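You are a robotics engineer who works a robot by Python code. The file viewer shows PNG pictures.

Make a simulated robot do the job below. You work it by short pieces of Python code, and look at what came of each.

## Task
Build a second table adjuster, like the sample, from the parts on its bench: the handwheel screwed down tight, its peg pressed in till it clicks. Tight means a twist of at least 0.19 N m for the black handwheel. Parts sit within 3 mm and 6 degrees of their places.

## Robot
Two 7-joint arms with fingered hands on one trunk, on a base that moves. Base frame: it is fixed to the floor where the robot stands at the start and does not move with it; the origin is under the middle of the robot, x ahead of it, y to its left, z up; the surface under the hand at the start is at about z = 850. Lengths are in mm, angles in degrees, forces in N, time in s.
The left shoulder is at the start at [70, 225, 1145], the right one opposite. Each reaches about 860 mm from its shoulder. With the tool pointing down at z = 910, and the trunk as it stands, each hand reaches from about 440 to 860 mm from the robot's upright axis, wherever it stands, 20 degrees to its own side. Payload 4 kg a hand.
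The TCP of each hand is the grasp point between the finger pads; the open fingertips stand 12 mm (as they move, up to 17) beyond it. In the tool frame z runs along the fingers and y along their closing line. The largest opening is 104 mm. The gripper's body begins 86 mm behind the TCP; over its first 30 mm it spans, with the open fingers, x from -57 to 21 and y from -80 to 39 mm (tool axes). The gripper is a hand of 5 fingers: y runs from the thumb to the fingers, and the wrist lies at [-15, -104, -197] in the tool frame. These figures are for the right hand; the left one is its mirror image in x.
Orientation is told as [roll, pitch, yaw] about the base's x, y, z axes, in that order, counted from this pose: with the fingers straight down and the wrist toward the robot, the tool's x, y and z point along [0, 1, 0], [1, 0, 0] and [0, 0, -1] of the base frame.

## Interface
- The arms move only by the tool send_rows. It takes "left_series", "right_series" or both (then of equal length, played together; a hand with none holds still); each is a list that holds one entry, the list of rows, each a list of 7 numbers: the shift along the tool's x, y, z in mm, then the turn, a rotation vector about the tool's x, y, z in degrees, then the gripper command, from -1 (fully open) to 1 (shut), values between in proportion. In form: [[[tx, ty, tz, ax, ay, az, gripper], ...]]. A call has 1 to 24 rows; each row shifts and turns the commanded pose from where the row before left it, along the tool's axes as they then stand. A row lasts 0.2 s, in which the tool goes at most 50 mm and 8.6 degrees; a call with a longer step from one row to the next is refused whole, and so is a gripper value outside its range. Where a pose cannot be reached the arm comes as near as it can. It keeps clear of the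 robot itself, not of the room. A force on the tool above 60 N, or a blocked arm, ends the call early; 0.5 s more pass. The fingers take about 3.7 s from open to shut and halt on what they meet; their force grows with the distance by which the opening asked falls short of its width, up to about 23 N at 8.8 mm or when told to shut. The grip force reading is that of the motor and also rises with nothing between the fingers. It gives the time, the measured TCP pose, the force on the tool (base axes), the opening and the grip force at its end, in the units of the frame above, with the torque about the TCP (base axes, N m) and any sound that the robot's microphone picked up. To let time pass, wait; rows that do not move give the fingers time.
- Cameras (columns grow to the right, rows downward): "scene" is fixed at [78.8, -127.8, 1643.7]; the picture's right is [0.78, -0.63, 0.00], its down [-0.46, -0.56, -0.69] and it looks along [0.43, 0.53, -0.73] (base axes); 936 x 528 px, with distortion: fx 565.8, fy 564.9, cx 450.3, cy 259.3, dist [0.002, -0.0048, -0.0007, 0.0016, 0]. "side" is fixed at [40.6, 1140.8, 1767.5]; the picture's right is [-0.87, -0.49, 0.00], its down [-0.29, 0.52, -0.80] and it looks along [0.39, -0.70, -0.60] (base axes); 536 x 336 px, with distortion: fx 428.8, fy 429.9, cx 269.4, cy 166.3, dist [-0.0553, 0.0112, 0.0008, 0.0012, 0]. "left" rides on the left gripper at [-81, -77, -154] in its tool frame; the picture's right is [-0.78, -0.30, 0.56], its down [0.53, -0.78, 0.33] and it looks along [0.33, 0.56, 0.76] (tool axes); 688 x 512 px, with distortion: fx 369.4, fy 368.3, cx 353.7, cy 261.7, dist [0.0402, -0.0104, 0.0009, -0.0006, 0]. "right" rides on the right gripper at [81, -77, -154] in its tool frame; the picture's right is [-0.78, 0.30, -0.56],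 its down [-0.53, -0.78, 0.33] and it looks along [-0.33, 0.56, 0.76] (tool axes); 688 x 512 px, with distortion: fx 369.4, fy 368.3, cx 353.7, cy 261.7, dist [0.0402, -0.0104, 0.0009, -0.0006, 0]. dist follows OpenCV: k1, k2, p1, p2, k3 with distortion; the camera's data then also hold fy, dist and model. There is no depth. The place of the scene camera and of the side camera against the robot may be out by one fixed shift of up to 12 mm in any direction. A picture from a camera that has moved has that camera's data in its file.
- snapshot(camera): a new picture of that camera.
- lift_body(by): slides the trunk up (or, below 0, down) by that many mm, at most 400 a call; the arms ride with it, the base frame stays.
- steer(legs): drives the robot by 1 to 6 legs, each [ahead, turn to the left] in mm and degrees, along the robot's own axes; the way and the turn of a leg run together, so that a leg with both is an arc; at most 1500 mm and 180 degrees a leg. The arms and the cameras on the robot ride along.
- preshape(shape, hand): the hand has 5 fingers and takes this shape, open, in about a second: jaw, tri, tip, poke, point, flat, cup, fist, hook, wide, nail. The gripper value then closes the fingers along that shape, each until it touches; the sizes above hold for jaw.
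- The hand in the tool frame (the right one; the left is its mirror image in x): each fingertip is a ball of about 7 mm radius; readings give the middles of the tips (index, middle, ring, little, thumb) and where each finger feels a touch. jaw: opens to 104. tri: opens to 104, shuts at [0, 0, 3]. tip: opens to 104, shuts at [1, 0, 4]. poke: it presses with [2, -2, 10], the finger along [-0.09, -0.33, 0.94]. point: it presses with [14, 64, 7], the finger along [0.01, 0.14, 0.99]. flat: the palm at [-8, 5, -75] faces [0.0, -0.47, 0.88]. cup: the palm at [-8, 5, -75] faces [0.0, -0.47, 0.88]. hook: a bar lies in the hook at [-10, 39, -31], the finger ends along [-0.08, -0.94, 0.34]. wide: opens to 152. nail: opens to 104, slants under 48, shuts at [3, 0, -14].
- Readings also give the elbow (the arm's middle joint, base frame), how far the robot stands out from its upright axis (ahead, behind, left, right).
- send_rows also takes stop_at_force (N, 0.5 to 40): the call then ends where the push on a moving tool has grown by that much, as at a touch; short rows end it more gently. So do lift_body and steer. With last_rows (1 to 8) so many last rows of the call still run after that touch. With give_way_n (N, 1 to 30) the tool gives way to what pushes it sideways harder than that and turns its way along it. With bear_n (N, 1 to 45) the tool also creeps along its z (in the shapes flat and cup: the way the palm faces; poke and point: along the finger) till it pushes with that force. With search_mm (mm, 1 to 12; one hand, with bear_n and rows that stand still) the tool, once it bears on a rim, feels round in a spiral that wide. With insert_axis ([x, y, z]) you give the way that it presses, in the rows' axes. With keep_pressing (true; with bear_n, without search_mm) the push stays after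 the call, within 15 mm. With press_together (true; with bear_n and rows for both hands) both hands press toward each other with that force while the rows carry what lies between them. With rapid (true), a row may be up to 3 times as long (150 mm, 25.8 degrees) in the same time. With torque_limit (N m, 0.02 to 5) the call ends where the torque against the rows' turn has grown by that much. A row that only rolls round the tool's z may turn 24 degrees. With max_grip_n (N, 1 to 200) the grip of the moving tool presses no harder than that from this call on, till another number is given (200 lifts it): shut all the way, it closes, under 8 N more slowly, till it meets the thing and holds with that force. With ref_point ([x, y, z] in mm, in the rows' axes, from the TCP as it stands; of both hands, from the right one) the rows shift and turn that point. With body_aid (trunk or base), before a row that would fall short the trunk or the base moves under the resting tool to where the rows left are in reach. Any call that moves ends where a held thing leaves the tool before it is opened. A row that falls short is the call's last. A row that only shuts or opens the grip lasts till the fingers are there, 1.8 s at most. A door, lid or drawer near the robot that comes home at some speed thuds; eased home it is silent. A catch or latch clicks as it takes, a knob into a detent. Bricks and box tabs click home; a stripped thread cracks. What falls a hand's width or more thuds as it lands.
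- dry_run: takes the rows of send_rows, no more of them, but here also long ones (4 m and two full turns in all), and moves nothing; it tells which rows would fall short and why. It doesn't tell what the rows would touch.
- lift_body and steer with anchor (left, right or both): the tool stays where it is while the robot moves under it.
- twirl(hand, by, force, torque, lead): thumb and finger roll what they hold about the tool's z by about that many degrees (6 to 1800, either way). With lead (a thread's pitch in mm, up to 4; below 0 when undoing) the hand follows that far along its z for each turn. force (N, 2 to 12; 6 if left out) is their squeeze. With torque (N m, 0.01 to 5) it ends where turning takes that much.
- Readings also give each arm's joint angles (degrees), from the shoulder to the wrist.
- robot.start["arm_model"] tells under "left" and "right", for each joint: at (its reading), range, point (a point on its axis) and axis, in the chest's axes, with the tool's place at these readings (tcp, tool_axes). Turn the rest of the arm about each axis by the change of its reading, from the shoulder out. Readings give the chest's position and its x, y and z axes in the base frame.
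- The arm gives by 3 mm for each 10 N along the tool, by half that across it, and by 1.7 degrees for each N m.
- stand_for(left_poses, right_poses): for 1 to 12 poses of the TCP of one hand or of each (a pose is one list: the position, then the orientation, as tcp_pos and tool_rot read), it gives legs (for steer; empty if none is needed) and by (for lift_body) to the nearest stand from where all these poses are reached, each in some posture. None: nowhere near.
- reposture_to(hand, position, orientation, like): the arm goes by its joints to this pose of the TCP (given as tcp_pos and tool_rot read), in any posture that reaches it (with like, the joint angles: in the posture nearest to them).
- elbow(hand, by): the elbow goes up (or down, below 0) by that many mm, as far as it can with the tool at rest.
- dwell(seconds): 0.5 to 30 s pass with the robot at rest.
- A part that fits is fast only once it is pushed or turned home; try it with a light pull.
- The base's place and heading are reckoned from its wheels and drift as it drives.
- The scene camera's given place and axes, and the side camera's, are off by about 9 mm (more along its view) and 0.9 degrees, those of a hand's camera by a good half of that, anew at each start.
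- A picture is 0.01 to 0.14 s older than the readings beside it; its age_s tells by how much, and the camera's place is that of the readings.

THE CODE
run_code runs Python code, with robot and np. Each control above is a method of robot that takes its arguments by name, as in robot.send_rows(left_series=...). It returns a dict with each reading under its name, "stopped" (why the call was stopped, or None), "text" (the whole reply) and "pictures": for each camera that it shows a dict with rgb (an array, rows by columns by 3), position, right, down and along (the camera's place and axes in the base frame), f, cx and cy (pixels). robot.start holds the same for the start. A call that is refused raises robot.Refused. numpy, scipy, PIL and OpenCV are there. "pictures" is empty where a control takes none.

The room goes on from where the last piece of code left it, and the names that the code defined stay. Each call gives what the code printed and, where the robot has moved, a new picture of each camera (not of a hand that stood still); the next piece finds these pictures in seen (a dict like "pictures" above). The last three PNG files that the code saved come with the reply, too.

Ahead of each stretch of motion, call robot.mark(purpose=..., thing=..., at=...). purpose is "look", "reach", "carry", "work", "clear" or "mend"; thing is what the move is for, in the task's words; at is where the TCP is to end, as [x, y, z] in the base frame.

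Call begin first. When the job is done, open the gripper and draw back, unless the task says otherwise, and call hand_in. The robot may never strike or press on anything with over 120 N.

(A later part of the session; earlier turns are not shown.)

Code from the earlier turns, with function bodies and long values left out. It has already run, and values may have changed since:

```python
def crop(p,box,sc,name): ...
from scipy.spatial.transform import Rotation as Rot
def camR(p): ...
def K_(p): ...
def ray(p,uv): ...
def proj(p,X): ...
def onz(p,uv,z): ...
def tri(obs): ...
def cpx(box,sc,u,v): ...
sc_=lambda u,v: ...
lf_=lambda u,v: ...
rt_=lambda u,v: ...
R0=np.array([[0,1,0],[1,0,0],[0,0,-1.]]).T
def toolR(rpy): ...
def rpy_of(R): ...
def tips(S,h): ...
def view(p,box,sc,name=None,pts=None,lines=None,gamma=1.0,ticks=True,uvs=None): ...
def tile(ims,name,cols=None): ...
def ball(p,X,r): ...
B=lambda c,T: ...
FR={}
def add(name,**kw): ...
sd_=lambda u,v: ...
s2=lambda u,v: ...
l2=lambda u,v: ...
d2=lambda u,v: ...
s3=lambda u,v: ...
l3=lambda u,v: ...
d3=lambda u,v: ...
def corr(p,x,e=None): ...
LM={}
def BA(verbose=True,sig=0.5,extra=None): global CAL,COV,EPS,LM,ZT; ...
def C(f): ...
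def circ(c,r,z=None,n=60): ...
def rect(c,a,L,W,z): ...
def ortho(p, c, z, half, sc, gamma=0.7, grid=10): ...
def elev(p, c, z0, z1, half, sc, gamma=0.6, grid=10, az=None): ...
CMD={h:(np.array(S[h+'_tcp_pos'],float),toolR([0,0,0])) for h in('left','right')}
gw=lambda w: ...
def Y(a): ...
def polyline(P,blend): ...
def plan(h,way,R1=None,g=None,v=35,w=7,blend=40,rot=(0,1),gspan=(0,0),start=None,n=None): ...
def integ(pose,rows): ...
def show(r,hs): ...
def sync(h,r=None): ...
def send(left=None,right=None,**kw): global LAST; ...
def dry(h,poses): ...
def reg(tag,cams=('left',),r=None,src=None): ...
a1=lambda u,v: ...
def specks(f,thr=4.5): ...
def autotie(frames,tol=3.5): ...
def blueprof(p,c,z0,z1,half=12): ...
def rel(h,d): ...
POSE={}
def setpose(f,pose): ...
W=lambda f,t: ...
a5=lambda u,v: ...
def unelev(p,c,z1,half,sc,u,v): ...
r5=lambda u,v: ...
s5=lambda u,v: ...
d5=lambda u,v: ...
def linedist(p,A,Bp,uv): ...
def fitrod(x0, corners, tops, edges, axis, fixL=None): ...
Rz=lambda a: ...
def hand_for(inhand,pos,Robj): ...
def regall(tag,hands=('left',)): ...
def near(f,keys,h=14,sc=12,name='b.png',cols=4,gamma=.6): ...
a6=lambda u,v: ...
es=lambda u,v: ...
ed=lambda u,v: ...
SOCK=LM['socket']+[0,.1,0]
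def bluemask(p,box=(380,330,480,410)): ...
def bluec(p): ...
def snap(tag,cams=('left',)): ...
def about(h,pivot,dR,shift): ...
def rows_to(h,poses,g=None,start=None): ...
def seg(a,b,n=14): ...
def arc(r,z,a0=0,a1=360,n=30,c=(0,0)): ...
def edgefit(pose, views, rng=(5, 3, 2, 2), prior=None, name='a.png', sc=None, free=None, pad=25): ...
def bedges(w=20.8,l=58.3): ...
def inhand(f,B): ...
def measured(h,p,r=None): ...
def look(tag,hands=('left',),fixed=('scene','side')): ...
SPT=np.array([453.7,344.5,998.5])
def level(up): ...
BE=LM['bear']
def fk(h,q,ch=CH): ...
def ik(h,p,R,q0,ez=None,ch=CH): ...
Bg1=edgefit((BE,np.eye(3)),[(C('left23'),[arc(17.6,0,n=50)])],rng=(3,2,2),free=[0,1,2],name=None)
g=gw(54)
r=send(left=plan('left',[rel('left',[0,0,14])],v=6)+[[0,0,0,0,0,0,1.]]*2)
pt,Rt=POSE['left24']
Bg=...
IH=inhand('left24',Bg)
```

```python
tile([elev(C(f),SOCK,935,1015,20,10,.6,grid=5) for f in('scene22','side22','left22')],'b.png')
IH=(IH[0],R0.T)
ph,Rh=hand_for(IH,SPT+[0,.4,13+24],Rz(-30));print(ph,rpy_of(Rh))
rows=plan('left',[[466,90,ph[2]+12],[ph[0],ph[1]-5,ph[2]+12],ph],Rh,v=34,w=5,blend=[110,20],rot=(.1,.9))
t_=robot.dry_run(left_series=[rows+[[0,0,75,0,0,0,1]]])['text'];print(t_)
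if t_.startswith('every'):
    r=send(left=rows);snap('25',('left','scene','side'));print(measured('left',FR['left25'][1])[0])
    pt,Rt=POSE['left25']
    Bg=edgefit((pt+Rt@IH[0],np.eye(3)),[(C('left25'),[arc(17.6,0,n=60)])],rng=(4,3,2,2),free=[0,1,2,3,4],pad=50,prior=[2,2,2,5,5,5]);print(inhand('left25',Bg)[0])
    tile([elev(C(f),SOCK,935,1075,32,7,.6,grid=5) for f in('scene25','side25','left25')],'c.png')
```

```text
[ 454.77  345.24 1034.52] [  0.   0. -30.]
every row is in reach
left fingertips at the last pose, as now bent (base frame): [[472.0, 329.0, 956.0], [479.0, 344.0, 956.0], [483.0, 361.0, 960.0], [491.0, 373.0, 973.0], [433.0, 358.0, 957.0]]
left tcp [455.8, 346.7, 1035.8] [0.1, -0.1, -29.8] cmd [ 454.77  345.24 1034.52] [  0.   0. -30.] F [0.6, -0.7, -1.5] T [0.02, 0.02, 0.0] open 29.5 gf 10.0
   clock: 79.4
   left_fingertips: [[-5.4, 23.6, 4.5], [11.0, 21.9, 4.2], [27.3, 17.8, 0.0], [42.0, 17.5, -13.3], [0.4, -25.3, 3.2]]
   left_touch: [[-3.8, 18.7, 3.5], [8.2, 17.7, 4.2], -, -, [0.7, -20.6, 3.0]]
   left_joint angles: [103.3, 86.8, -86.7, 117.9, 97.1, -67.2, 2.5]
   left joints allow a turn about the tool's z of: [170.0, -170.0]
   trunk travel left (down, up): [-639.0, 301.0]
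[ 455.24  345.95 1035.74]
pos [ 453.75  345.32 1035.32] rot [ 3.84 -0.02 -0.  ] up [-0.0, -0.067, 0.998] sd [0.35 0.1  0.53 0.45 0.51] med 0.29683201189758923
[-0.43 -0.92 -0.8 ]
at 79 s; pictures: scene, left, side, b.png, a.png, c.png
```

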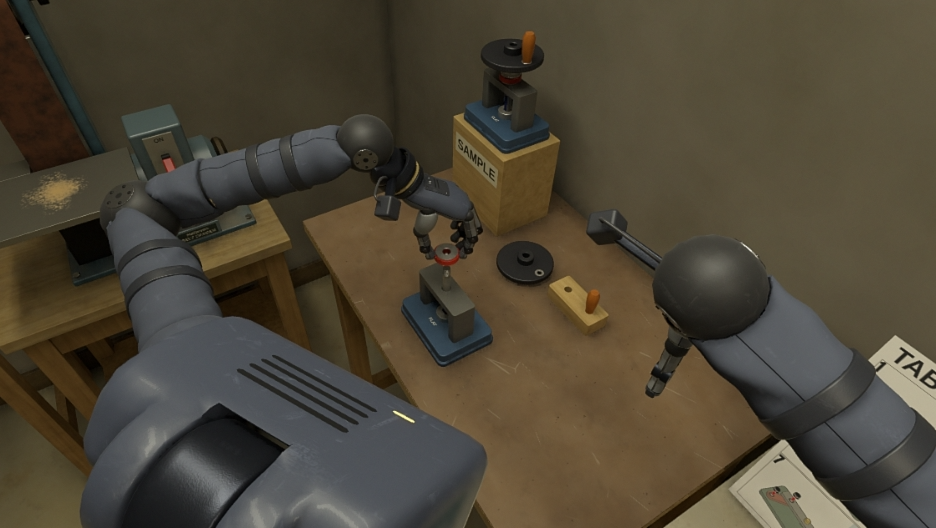

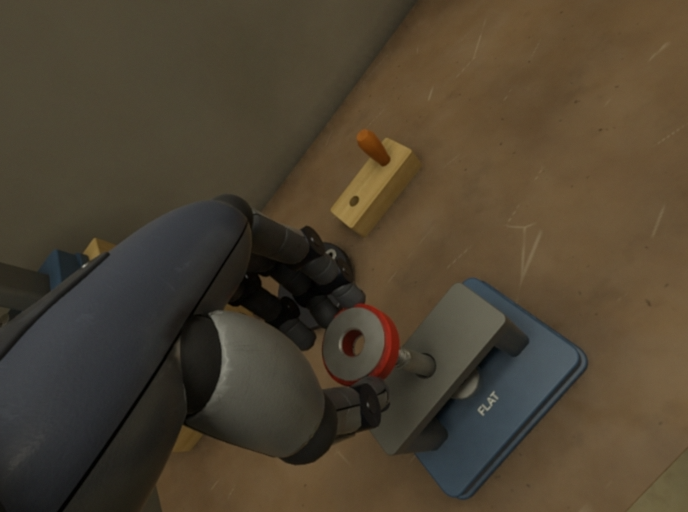

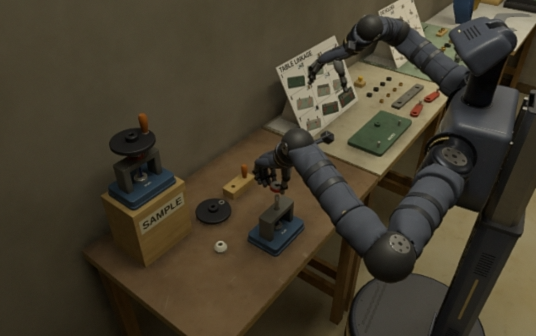

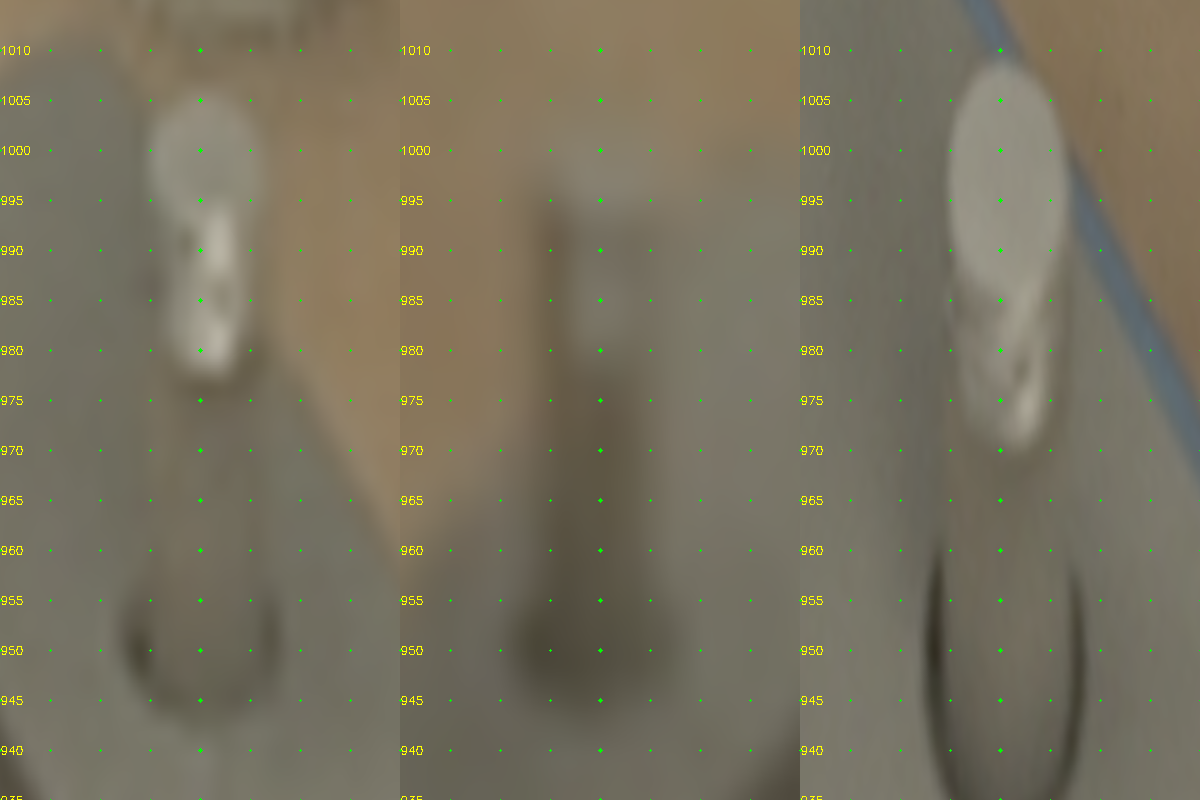

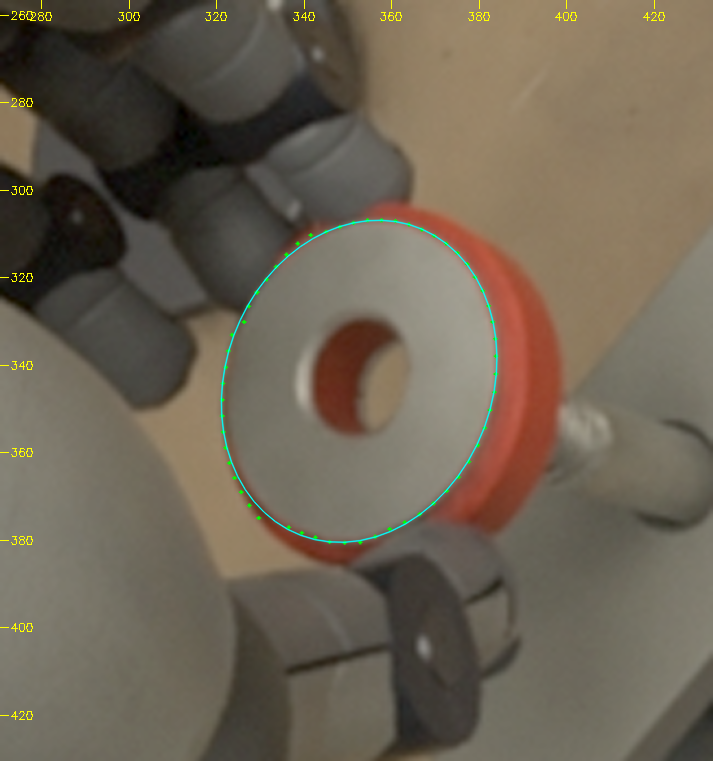

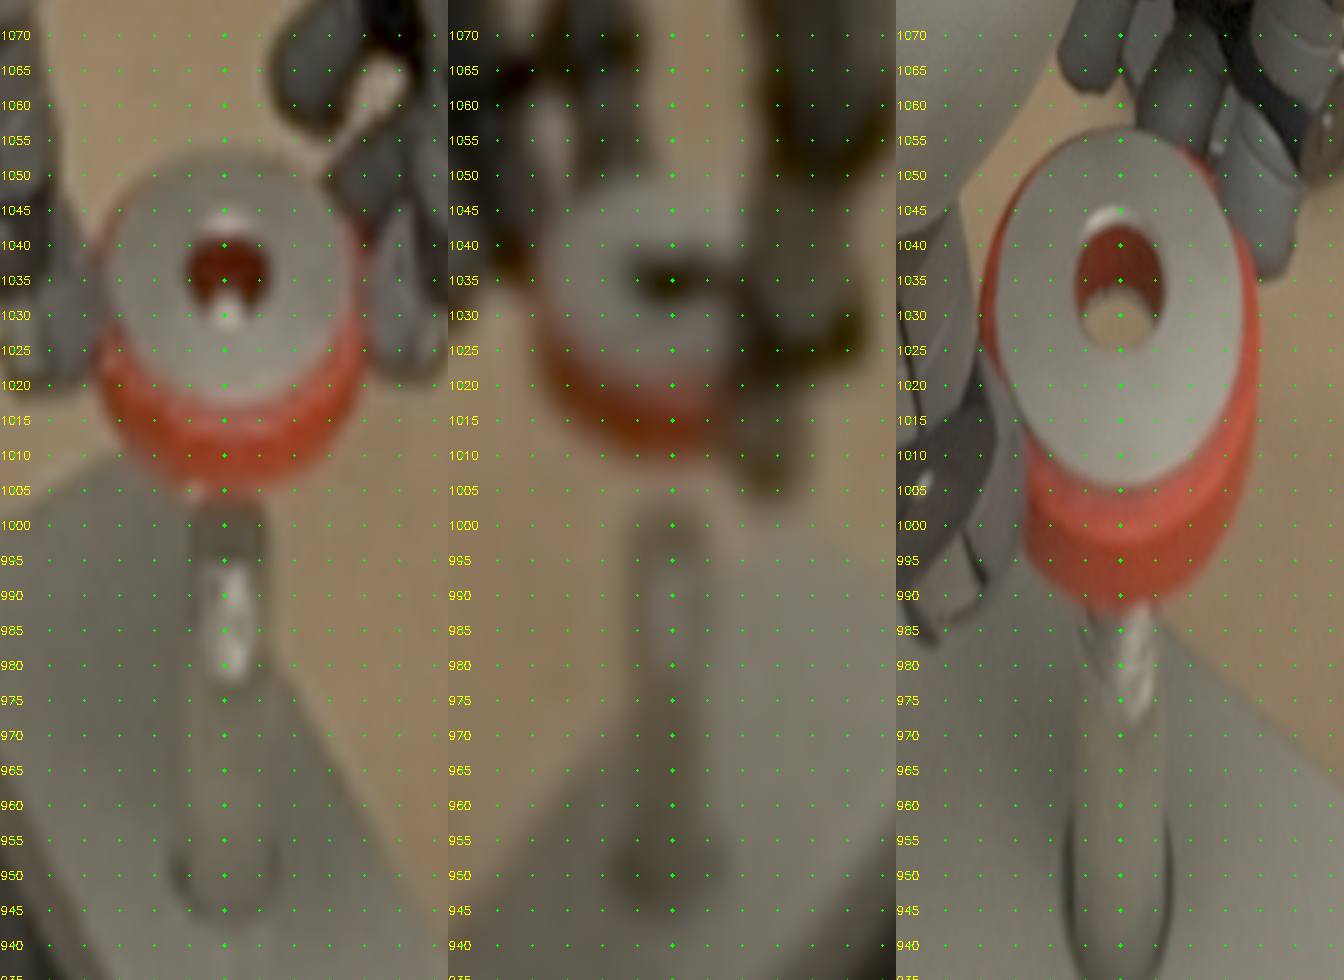

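```python
SPT=np.array([454.3,344.8,998.3])
pe,Re=about('left',Bg[0],Rot.from_euler('x',-2.8,degrees=True).as_matrix(),np.array([.1,-.3,0]))
ps=[(pe-[0,0,dz],Re) for dz in[5,10,15,20,23,26,29,32,36,41,46,51,56,61,65,68,70,71.5,73,74]]
r=send(left=rows_to('left',ps),stop_at_force=2.5);look('26')
tile([elev(C(f),SOCK,915,1035,32,7,.6,grid=5) for f in('scene26','side26','left26')],'c.png')
```

```text
STOPPED stopped in row 8 (left hand): the force on the tool changed by as much as was asked; the commanded pose now lies on the row's line, as far along as the tool got
left tcp [455.6, 346.2, 1008.7] [-2.4, -1.3, -29.9] cmd [ 455.6  346.2 1008.7] [ -2.4  -1.3 -29.9] F [0.3, 0.3, -0.4] T [0.06, -0.03, 0.02] open 29.5 gf 10.6
   clock: 81.4
   left_fingertips: [[-5.4, 23.6, 4.5], [11.0, 21.9, 4.2], [27.3, 17.8, 0.0], [42.0, 17.5, -13.3], [0.4, -25.3, 3.2]]
   left_touch: [[-3.9, 19.0, 3.8], [8.2, 17.8, 3.7], -, -, [-0.2, -19.8, 3.3]]
   left_joint angles: [99.6, 88.6, -88.5, 118.1, 97.7, -61.4, 0.5]
   left joints allow a turn about the tool's z of: [170.0, -160.0]
   trunk travel left (down, up): [-639.0, 301.0]
   stopped in row 8 (left hand): the force on the tool changed by as much as was asked; the commanded pose now lies on the row's line, as far along as the tool got
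left measured [ 455.14  346.21 1009.02] [ -2.42  -1.33 -29.86]
at 81 s; pictures: scene, left, side, c.png
```

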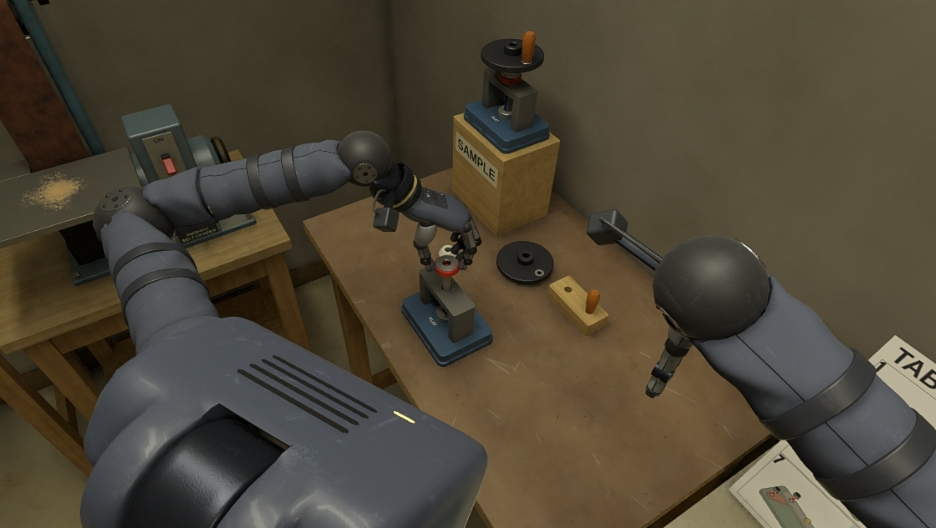

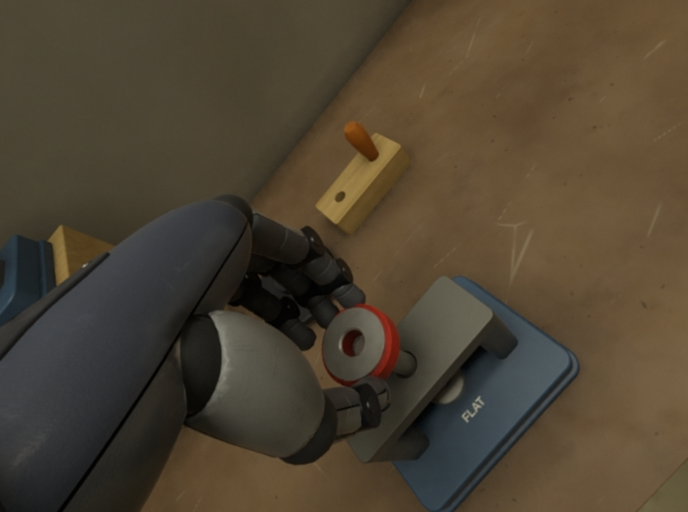

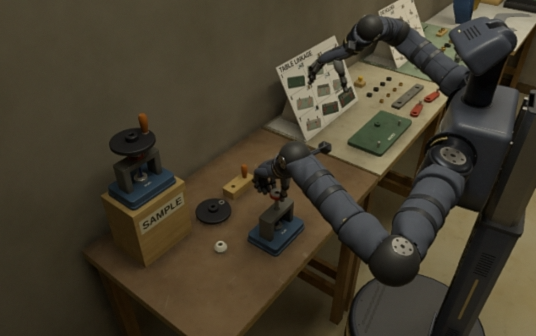

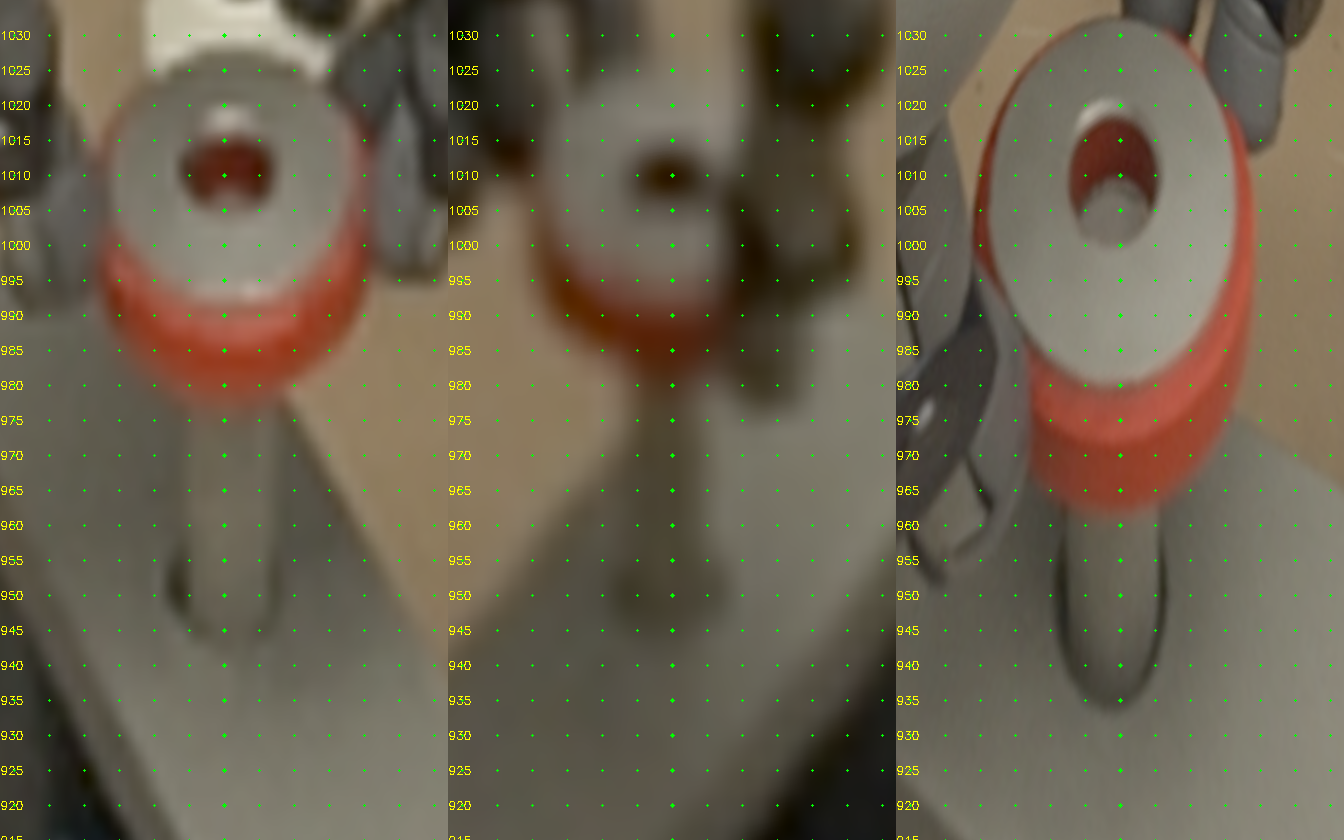

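```python
CMD['left']=(np.array([pe[0],pe[1],1008.3]),Re)
ps=[(rel('left',[-.3,0,-dz]),Re) for dz in[1,2,3.5,5,7,9,11,13,15]]
r=send(left=rows_to('left',ps),stop_at_force=3.5);look('27')
tile([elev(C(f),SOCK,915,1035,32,7,.6,grid=5) for f in('scene27','side27','left27')],'c.png')
```

```text
left tcp [455.5, 344.3, 994.6] [-2.4, -1.3, -29.9] cmd [454.57 344.9  993.3 ] [ -2.43  -1.4  -29.97] F [-0.6, -1.0, -0.3] T [0.0, 0.01, 0.02] open 29.3 gf 9.7
   clock: 83.7
   left_fingertips: [[-6.7, 22.7, 4.5], [11.0, 21.9, 4.2], [27.3, 17.8, 0.0], [42.0, 17.5, -13.3], [0.9, -25.1, 3.6]]
   left_touch: [[-3.6, 19.6, 4.7], [8.5, 17.5, 3.9], -, -, [1.0, -19.6, 3.4]]
   left_joint angles: [97.8, 89.0, -89.5, 118.4, 96.5, -58.9, 0.0]
   left joints allow a turn about the tool's z of: [180.0, -160.0]
   trunk travel left (down, up): [-639.0, 301.0]
left measured [455.63 345.49 994.19] [ -2.4   -1.34 -29.89]
at 84 s; pictures: scene, left, side, c.png
```

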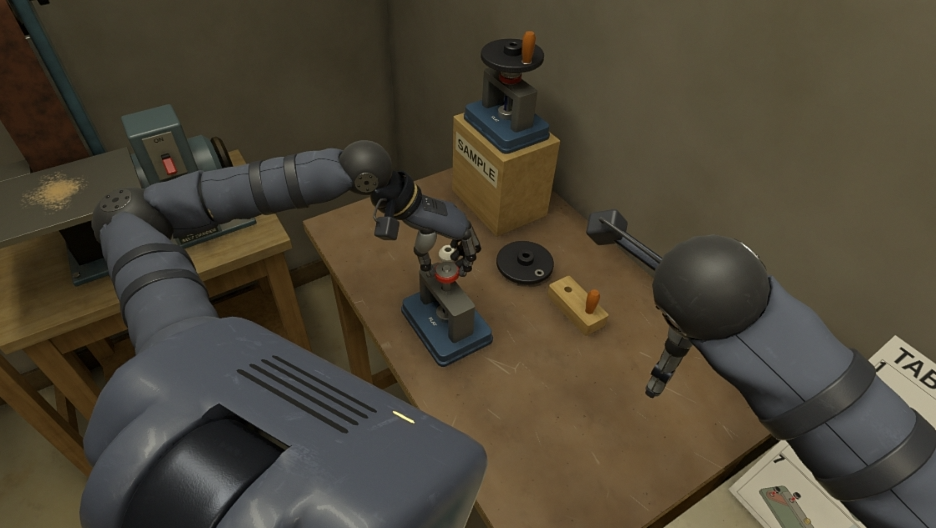

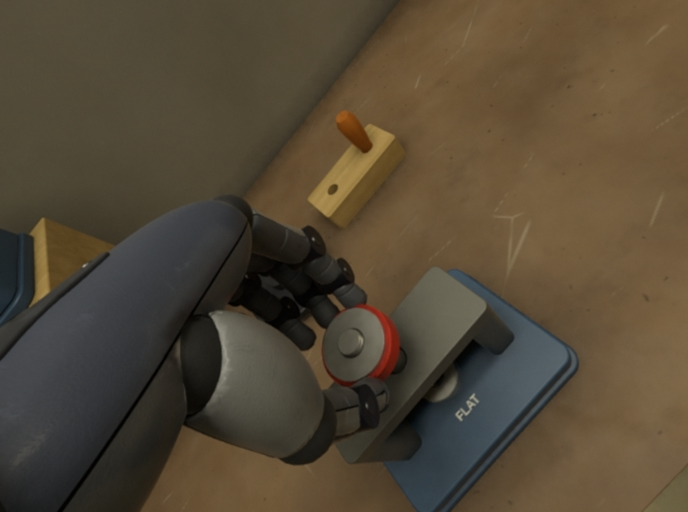

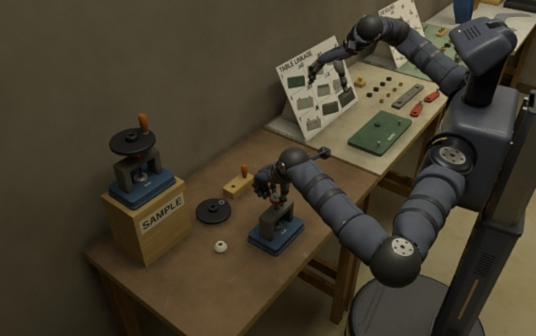

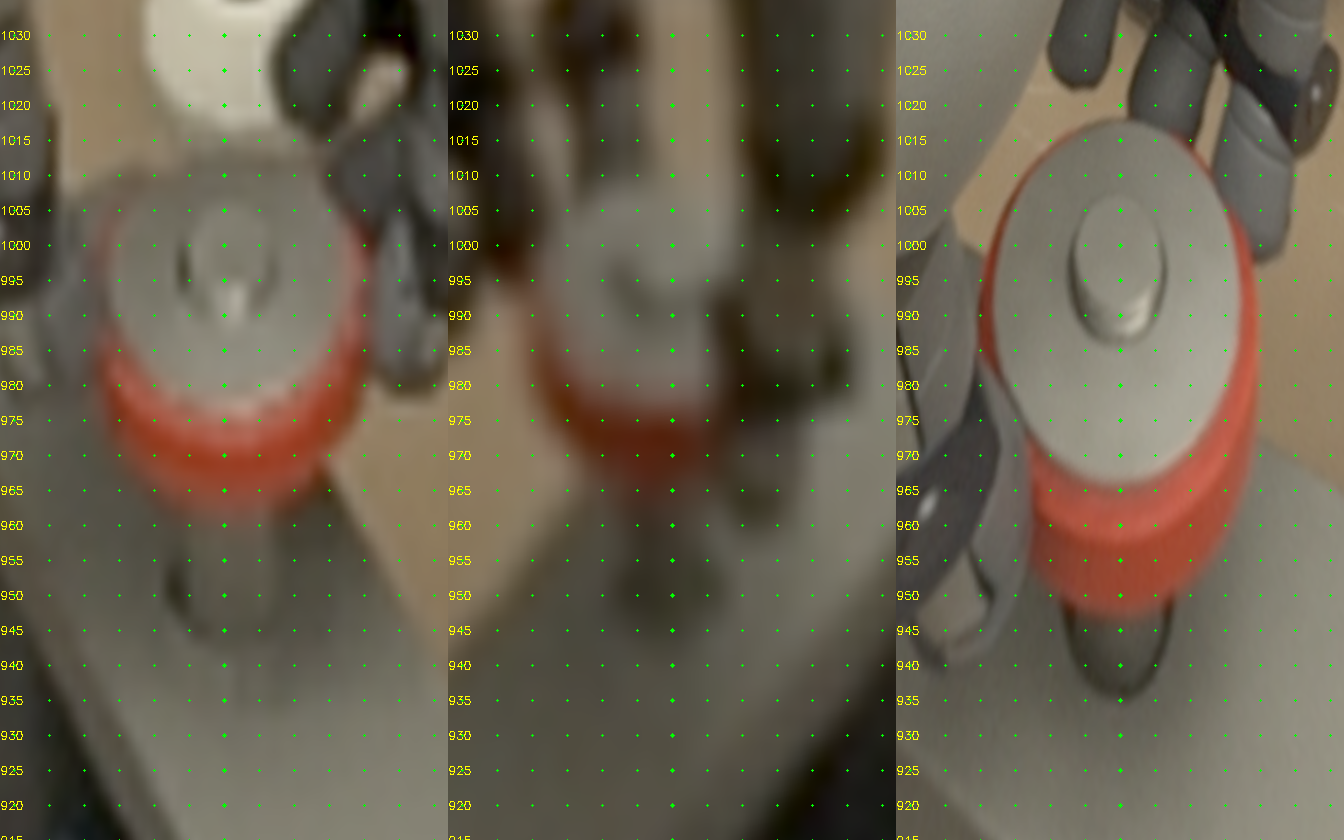

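```python
pkeep=rel('left',[-.2,.1,0])
ps=[(pkeep-[0,0,dz],Re) for dz in[4,9,14,19,24,27.5,30,31.5,33,34]]
r=send(left=rows_to('left',ps),stop_at_force=3.5);look('28')
tile([elev(C(f),SOCK,900,1020,32,7,.6,grid=5) for f in('scene28','side28','left28')],'c.png')
CT=LM['cone_top'];print(CT)
L=[circ(CT,11.5,871.5),circ(CT,18,860),circ(CT,18,ZT)]
ims=[]
for f in('left22','left6','scene0','left0'):
    uv=proj(C(f),CT-[0,0,8])[0];ims.append(view(C(f),(*(uv-25),*(uv+25)),11,lines=L,gamma=.9))
tile(ims,'a.png',2)
```

```text
STOPPED stopped in row 10 (left hand): the force on the tool changed by as much as was asked; the commanded pose now lies on the row's line, as far along as the tool got
left tcp [454.2, 345.0, 963.3] [-2.4, -1.3, -29.9] cmd [454.2 345.  963.3] [ -2.4  -1.3 -29.9] F [-0.6, -0.2, 1.0] T [0.03, 0.0, -0.02] open 29.2 gf 9.7
   clock: 86.3
   left_fingertips: [[-6.7, 22.7, 4.5], [11.0, 21.9, 4.2], [27.3, 17.8, 0.0], [42.0, 17.5, -13.3], [0.4, -24.4, 2.6]]
   left_touch: [[-3.7, 19.0, 4.0], [8.0, 16.9, 3.9], -, -, [-0.3, -20.3, 3.3]]
   left_joint angles: [94.2, 89.5, -91.6, 119.0, 93.9, -54.1, -0.3]
   left joints allow a turn about the tool's z of: [180.0, -160.0]
   trunk travel left (down, up): [-639.0, 301.0]
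   stopped in row 10 (left hand): the force on the tool changed by as much as was asked; the commanded pose now lies on the row's line, as far along as the tool got
left measured [454.74 344.9  963.85] [ -2.37  -1.33 -29.92]
[562.73 474.33 871.22]
at 86 s; pictures: scene, left, side, c.png, a.png
```

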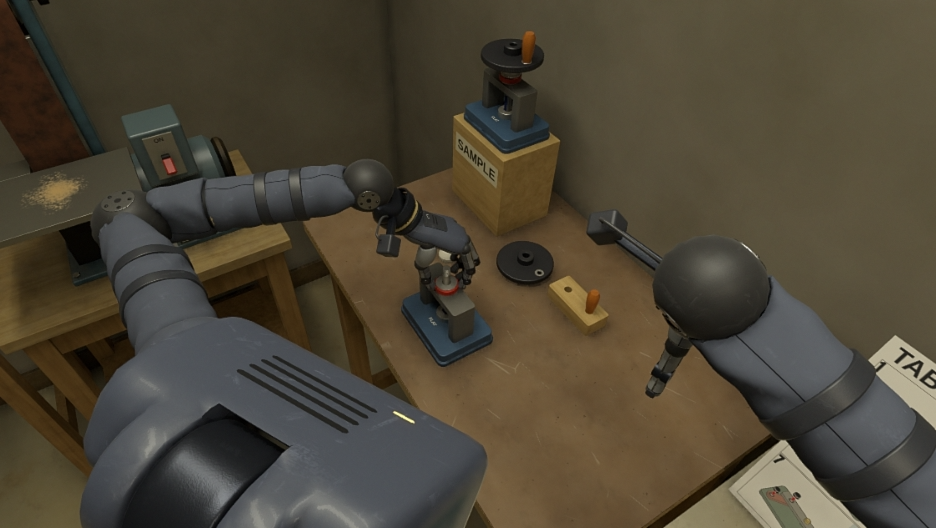

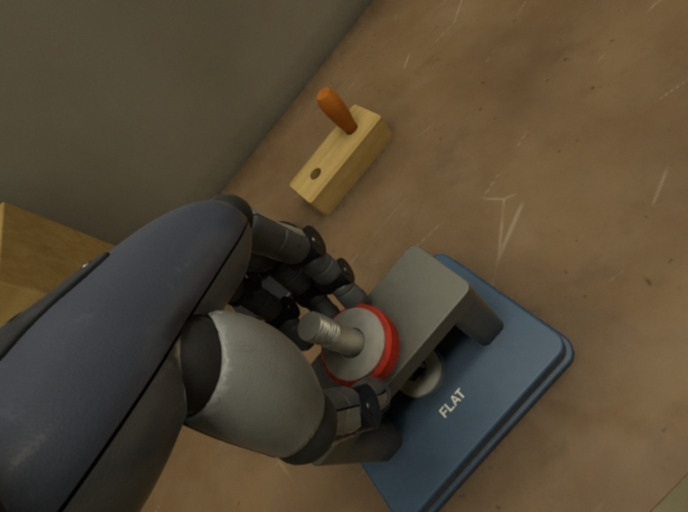

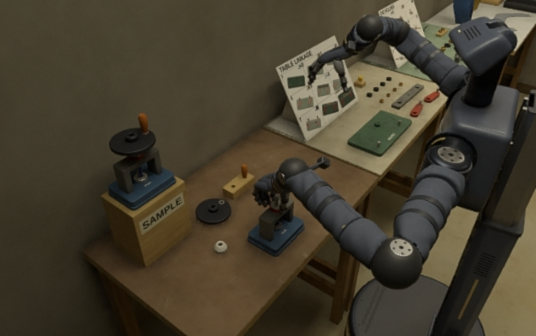

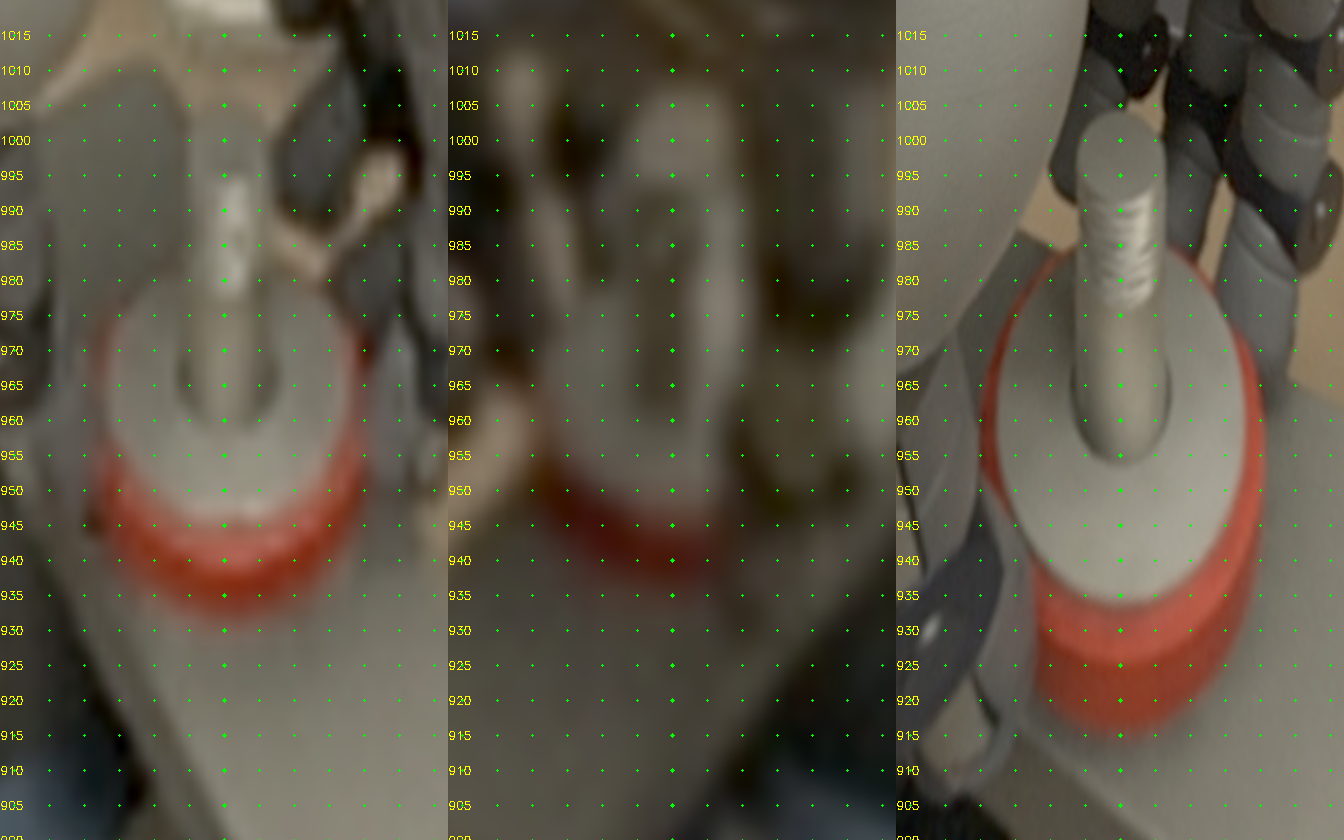

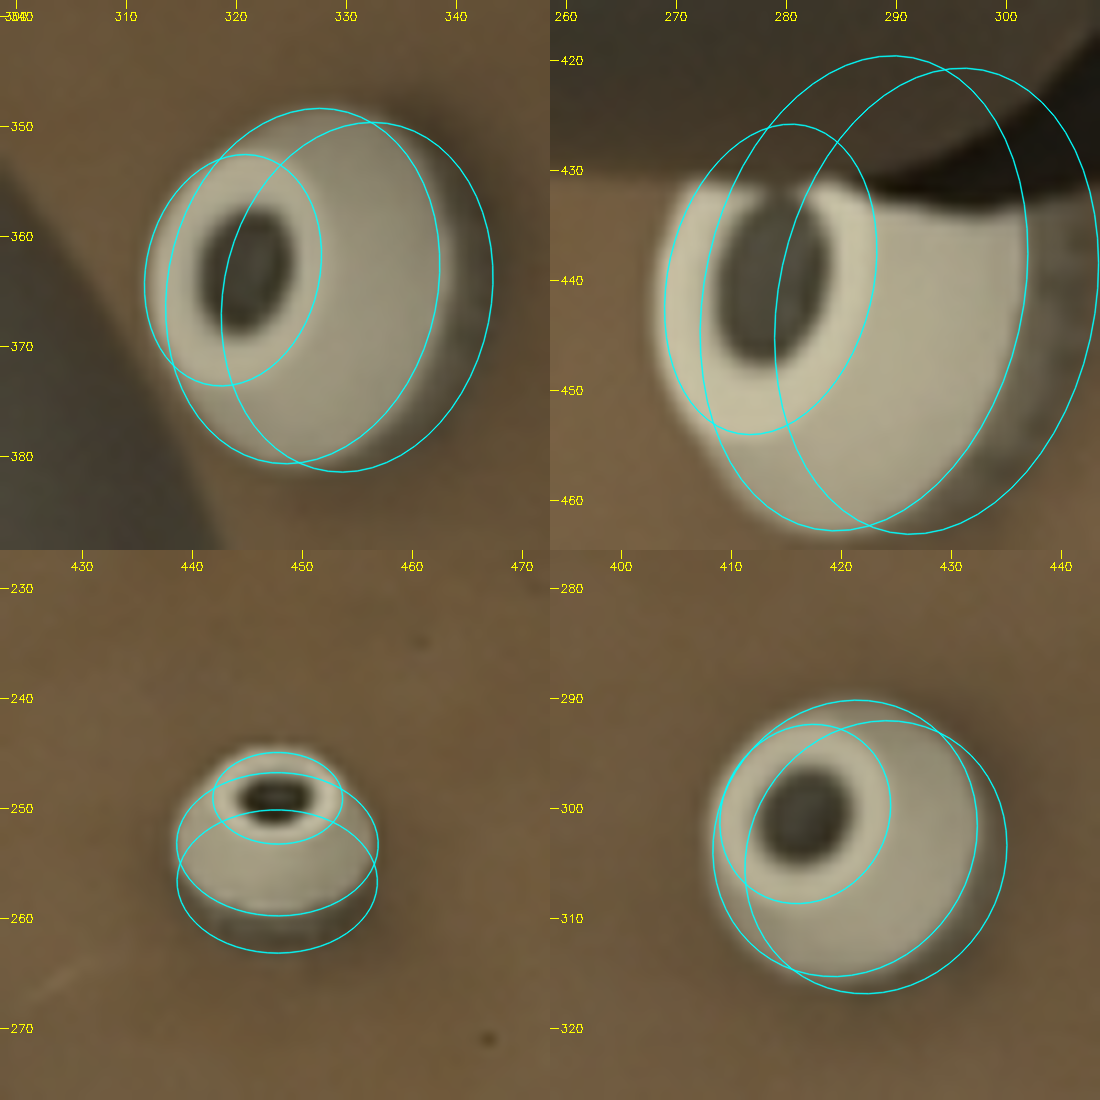

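```python
CMD['left']=(np.array([pkeep[0]+.3,pkeep[1]+.3,963.3]),Re)
Rc=toolR([0,-1.2,-30])
robot.mark(purpose='clear',thing='red bearing',at=[455,345,1025])
r=send(left=[[0,0,0,0,0,0,gw(52)]])
robot.mark(purpose='reach',thing='pale cone spacer',at=[563,474,862])
rows=plan('left',[rel('left',[0,0,75]),[CT[0],CT[1],1038],[CT[0],CT[1],892]],Rc,v=35,blend=[24,70],rot=(.2,.8))
t_=robot.dry_run(left_series=[rows+[[0,0,30,0,0,0,0]]])['text'];print(t_)
if t_.startswith('every') and r['left_opening']>47:
    r=send(left=rows);snap('29',('left','scene','side'));print(measured('left',FR['left29'][1])[0])
    view(C('left29'),(330,300,440,410),9,'a.png',lines=L,gamma=.8)
    tile([elev(C(f),SOCK,900,1020,32,7,.6,grid=5) for f in('scene29','side29')],'c.png')
```

```text
left tcp [454.3, 345.1, 962.9] [-2.4, -1.3, -29.9] cmd [454.67 345.3  963.3 ] [ -2.43  -1.4  -29.97] F [-0.4, 0.5, -0.7] T [0.0, -0.01, 0.0] open 52.8 gf 0.1
   clock: 87.8
   left_mean force: [0.12, -0.2, 0.41]
   left_fingertips: [[-5.8, 34.1, 4.3], [11.3, 33.4, 4.8], [27.9, 33.9, 0.5], [41.2, 34.4, -12.0], [-0.6, -35.7, 3.3]]
   left_joint angles: [94.2, 89.6, -91.6, 119.1, 93.9, -53.9, -0.4]
   left joints allow a turn about the tool's z of: [180.0, -160.0]
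   trunk travel left (down, up): [-639.0, 301.0]
every row is in reach
left fingertips at the last pose, as now bent (base frame): [[590.0, 452.0, 858.0], [598.0, 467.0, 858.0], [607.0, 482.0, 862.0], [615.0, 493.0, 874.0], [533.0, 492.0, 858.0]]
left tcp [564.0, 475.9, 891.1] [-0.1, -1.4, -30.2] cmd [562.73 474.33 892.  ] [ -0.   -1.2 -30. ] F [0.3, -0.5, -0.1] T [0.0, -0.04, 0.04] open 52.2 gf 0.0
   clock: 90.8
   left_fingertips: [[-5.8, 34.1, 4.3], [11.3, 33.4, 4.8], [27.9, 33.9, 0.5], [41.2, 34.4, -12.0], [0.2, -34.3, 2.8]]
   left_joint angles: [81.6, 75.8, -89.5, 78.9, 111.5, -49.1, -36.7]
   left joints allow a turn about the tool's z of: [70.0, -200.0]
   trunk travel left (down, up): [-639.0, 301.0]
[563.66 475.97 891.76]
at 91 s; pictures: scene, left, side, a.png, c.png
```

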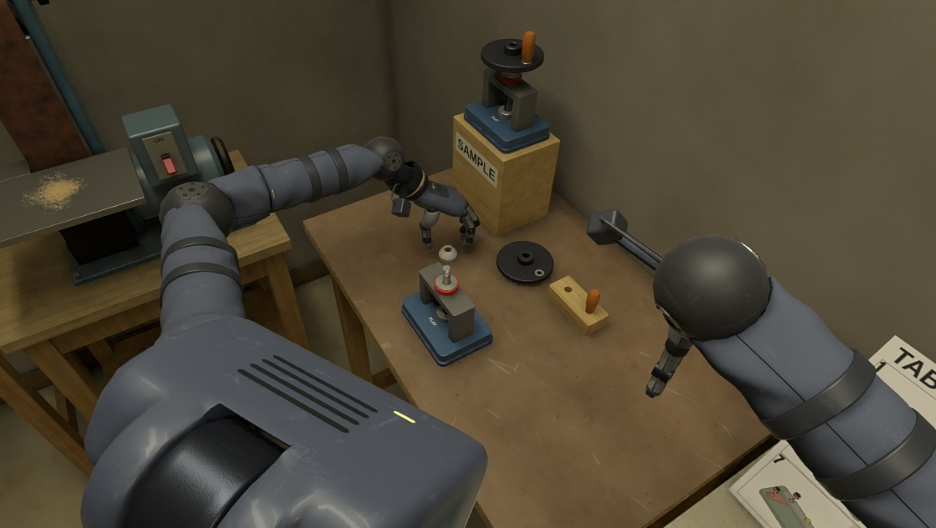

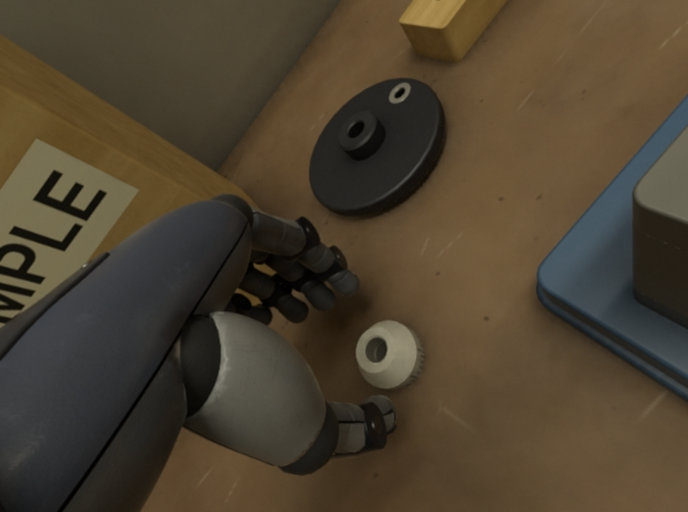

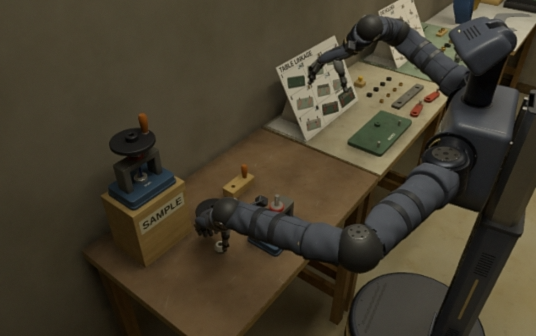

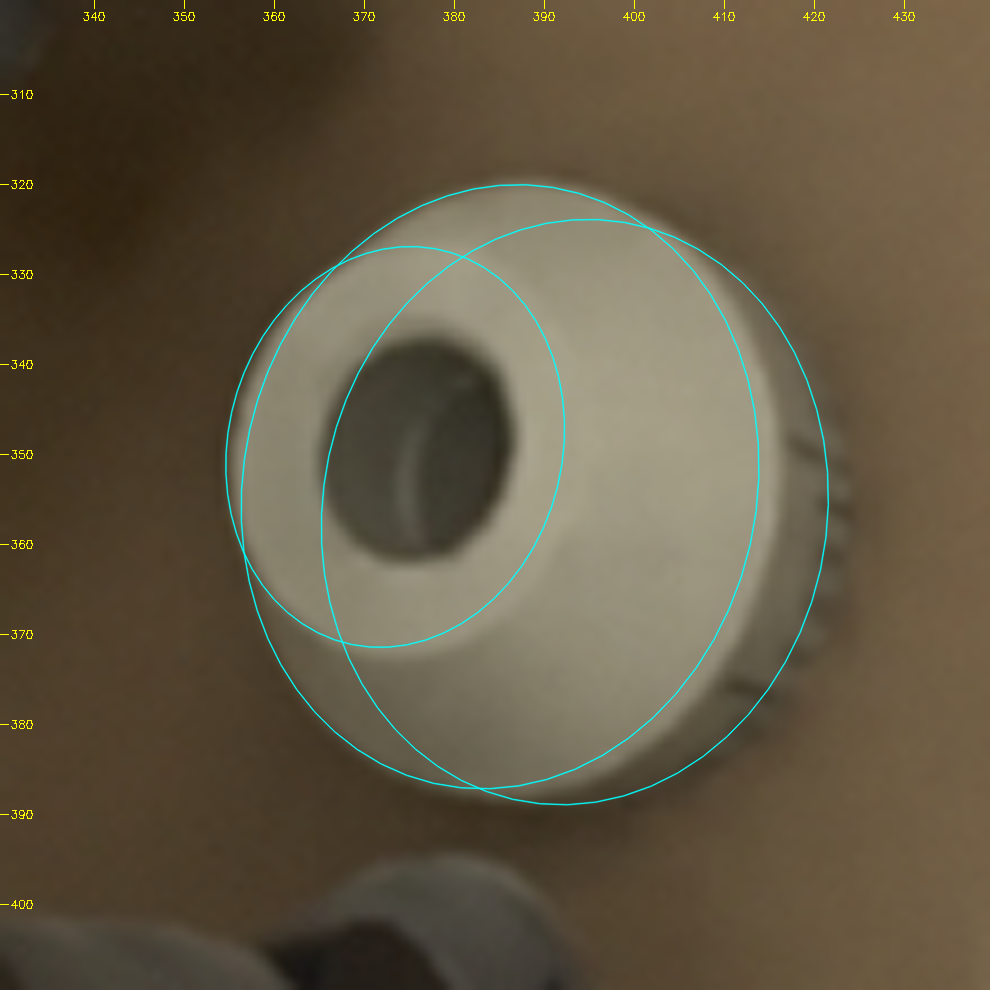

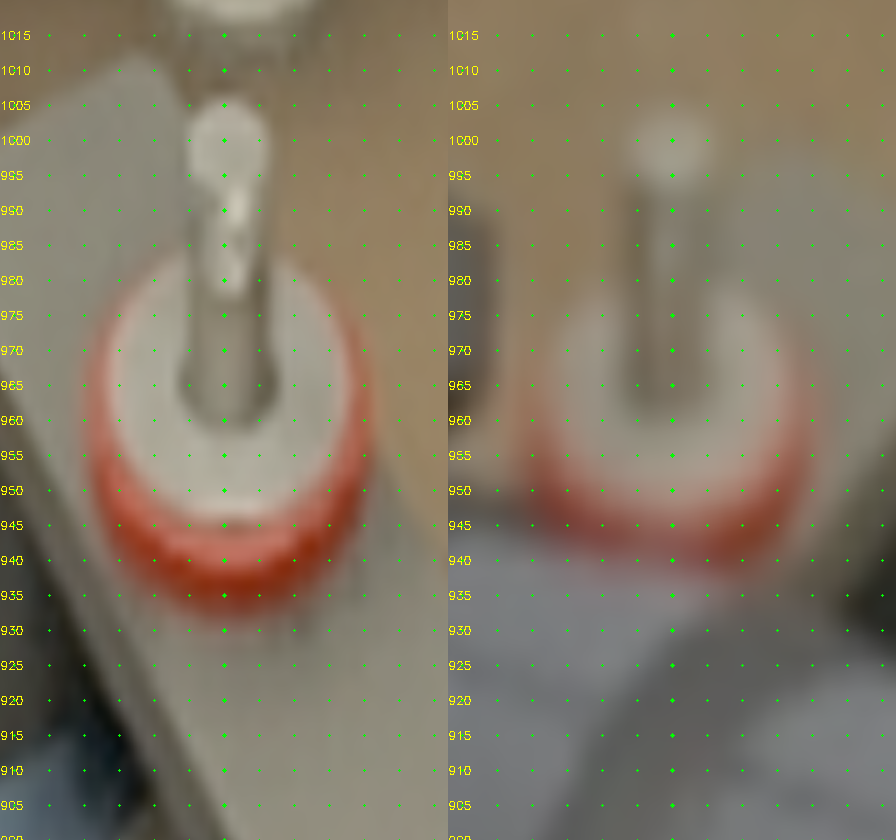

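```python
g=gw(48);p1=CMD['left'][0]+Y(-30)@[-1.8,-.5,0]
r=send(left=rows_to('left',[(p1-[0,0,d],Rc) for d in(6,17,24)],g=g))
r=send(left=rows_to('left',[(p1-[0,0,d],Rc) for d in(26.5,28.5,29.5,30.3)],g=g),stop_at_force=2.5)
r=send(left=[[0,0,0,0,0,0,1.]],max_grip_n=6)
if r['left_gripper_force']<5: r=send(left=[[0,0,0,0,0,0,1.]]*3)
```

```text
left tcp [562.5, 474.3, 869.0] [-0.1, -1.4, -30.2] cmd [561.4  473.02 868.  ] [  0.   -1.2 -30. ] F [-0.4, 1.2, 0.5] T [0.03, 0.01, 0.01] open 48.0 gf 0.1
   clock: 91.8
   left_fingertips: [[-6.1, 29.3, 3.9], [11.2, 31.1, 3.2], [27.3, 32.4, -0.4], [42.0, 34.3, -12.0], [0.0, -32.1, 3.2]]
   left_joint angles: [78.6, 75.4, -89.8, 78.6, 112.5, -46.1, -38.2]
   left joints allow a turn about the tool's z of: [70.0, -200.0]
   trunk travel left (down, up): [-639.0, 301.0]
left tcp [562.0, 473.0, 863.4] [-0.1, -1.4, -30.2] cmd [561.4  473.02 861.7 ] [  0.   -1.2 -30. ] F [0.3, 0.3, 2.5] T [0.03, 0.1, -0.05] open 48.1 gf 0.1
   clock: 92.9
   left_fingertips: [[-6.1, 29.3, 3.9], [11.2, 31.1, 3.2], [27.3, 32.4, -0.4], [42.0, 34.3, -12.0], [0.0, -32.1, 3.2]]
   left_touch: [-, -, -, -, [-4.1, -35.6, 11.9]]
   left_joint angles: [77.8, 75.2, -89.8, 78.3, 112.7, -45.3, -38.7]
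   left joints allow a turn about the tool's z of: [70.0, -200.0]
   trunk travel left (down, up): [-639.0, 301.0]
left tcp [562.4, 472.6, 863.3] [-0.1, -1.3, -30.2] cmd [561.4  473.02 861.7 ] [  0.   -1.2 -30. ] F [-0.4, 0.5, 2.7] T [0.06, 0.09, 0.03] open 27.4 gf 6.3
   clock: 94.8
   left_mean force: [-0.68, 0.2, 3.09]
   left_fingertips: [[-6.1, 20.1, 4.3], [10.5, 17.6, 4.0], [27.0, 13.2, -0.2], [42.4, 15.5, -11.7], [0.4, -25.3, 2.8]]
   left_touch: [[-5.8, 14.8, 4.0], [9.0, 13.1, 3.5], -, -, [-2.3, -22.7, 5.5]]
   left_joint angles: [77.8, 75.1, -89.8, 78.3, 112.6, -45.3, -38.6]
   left joints allow a turn about the tool's z of: [70.0, -200.0]
   trunk travel left (down, up): [-639.0, 301.0]
at 95 s; pictures: scene, left, side
```

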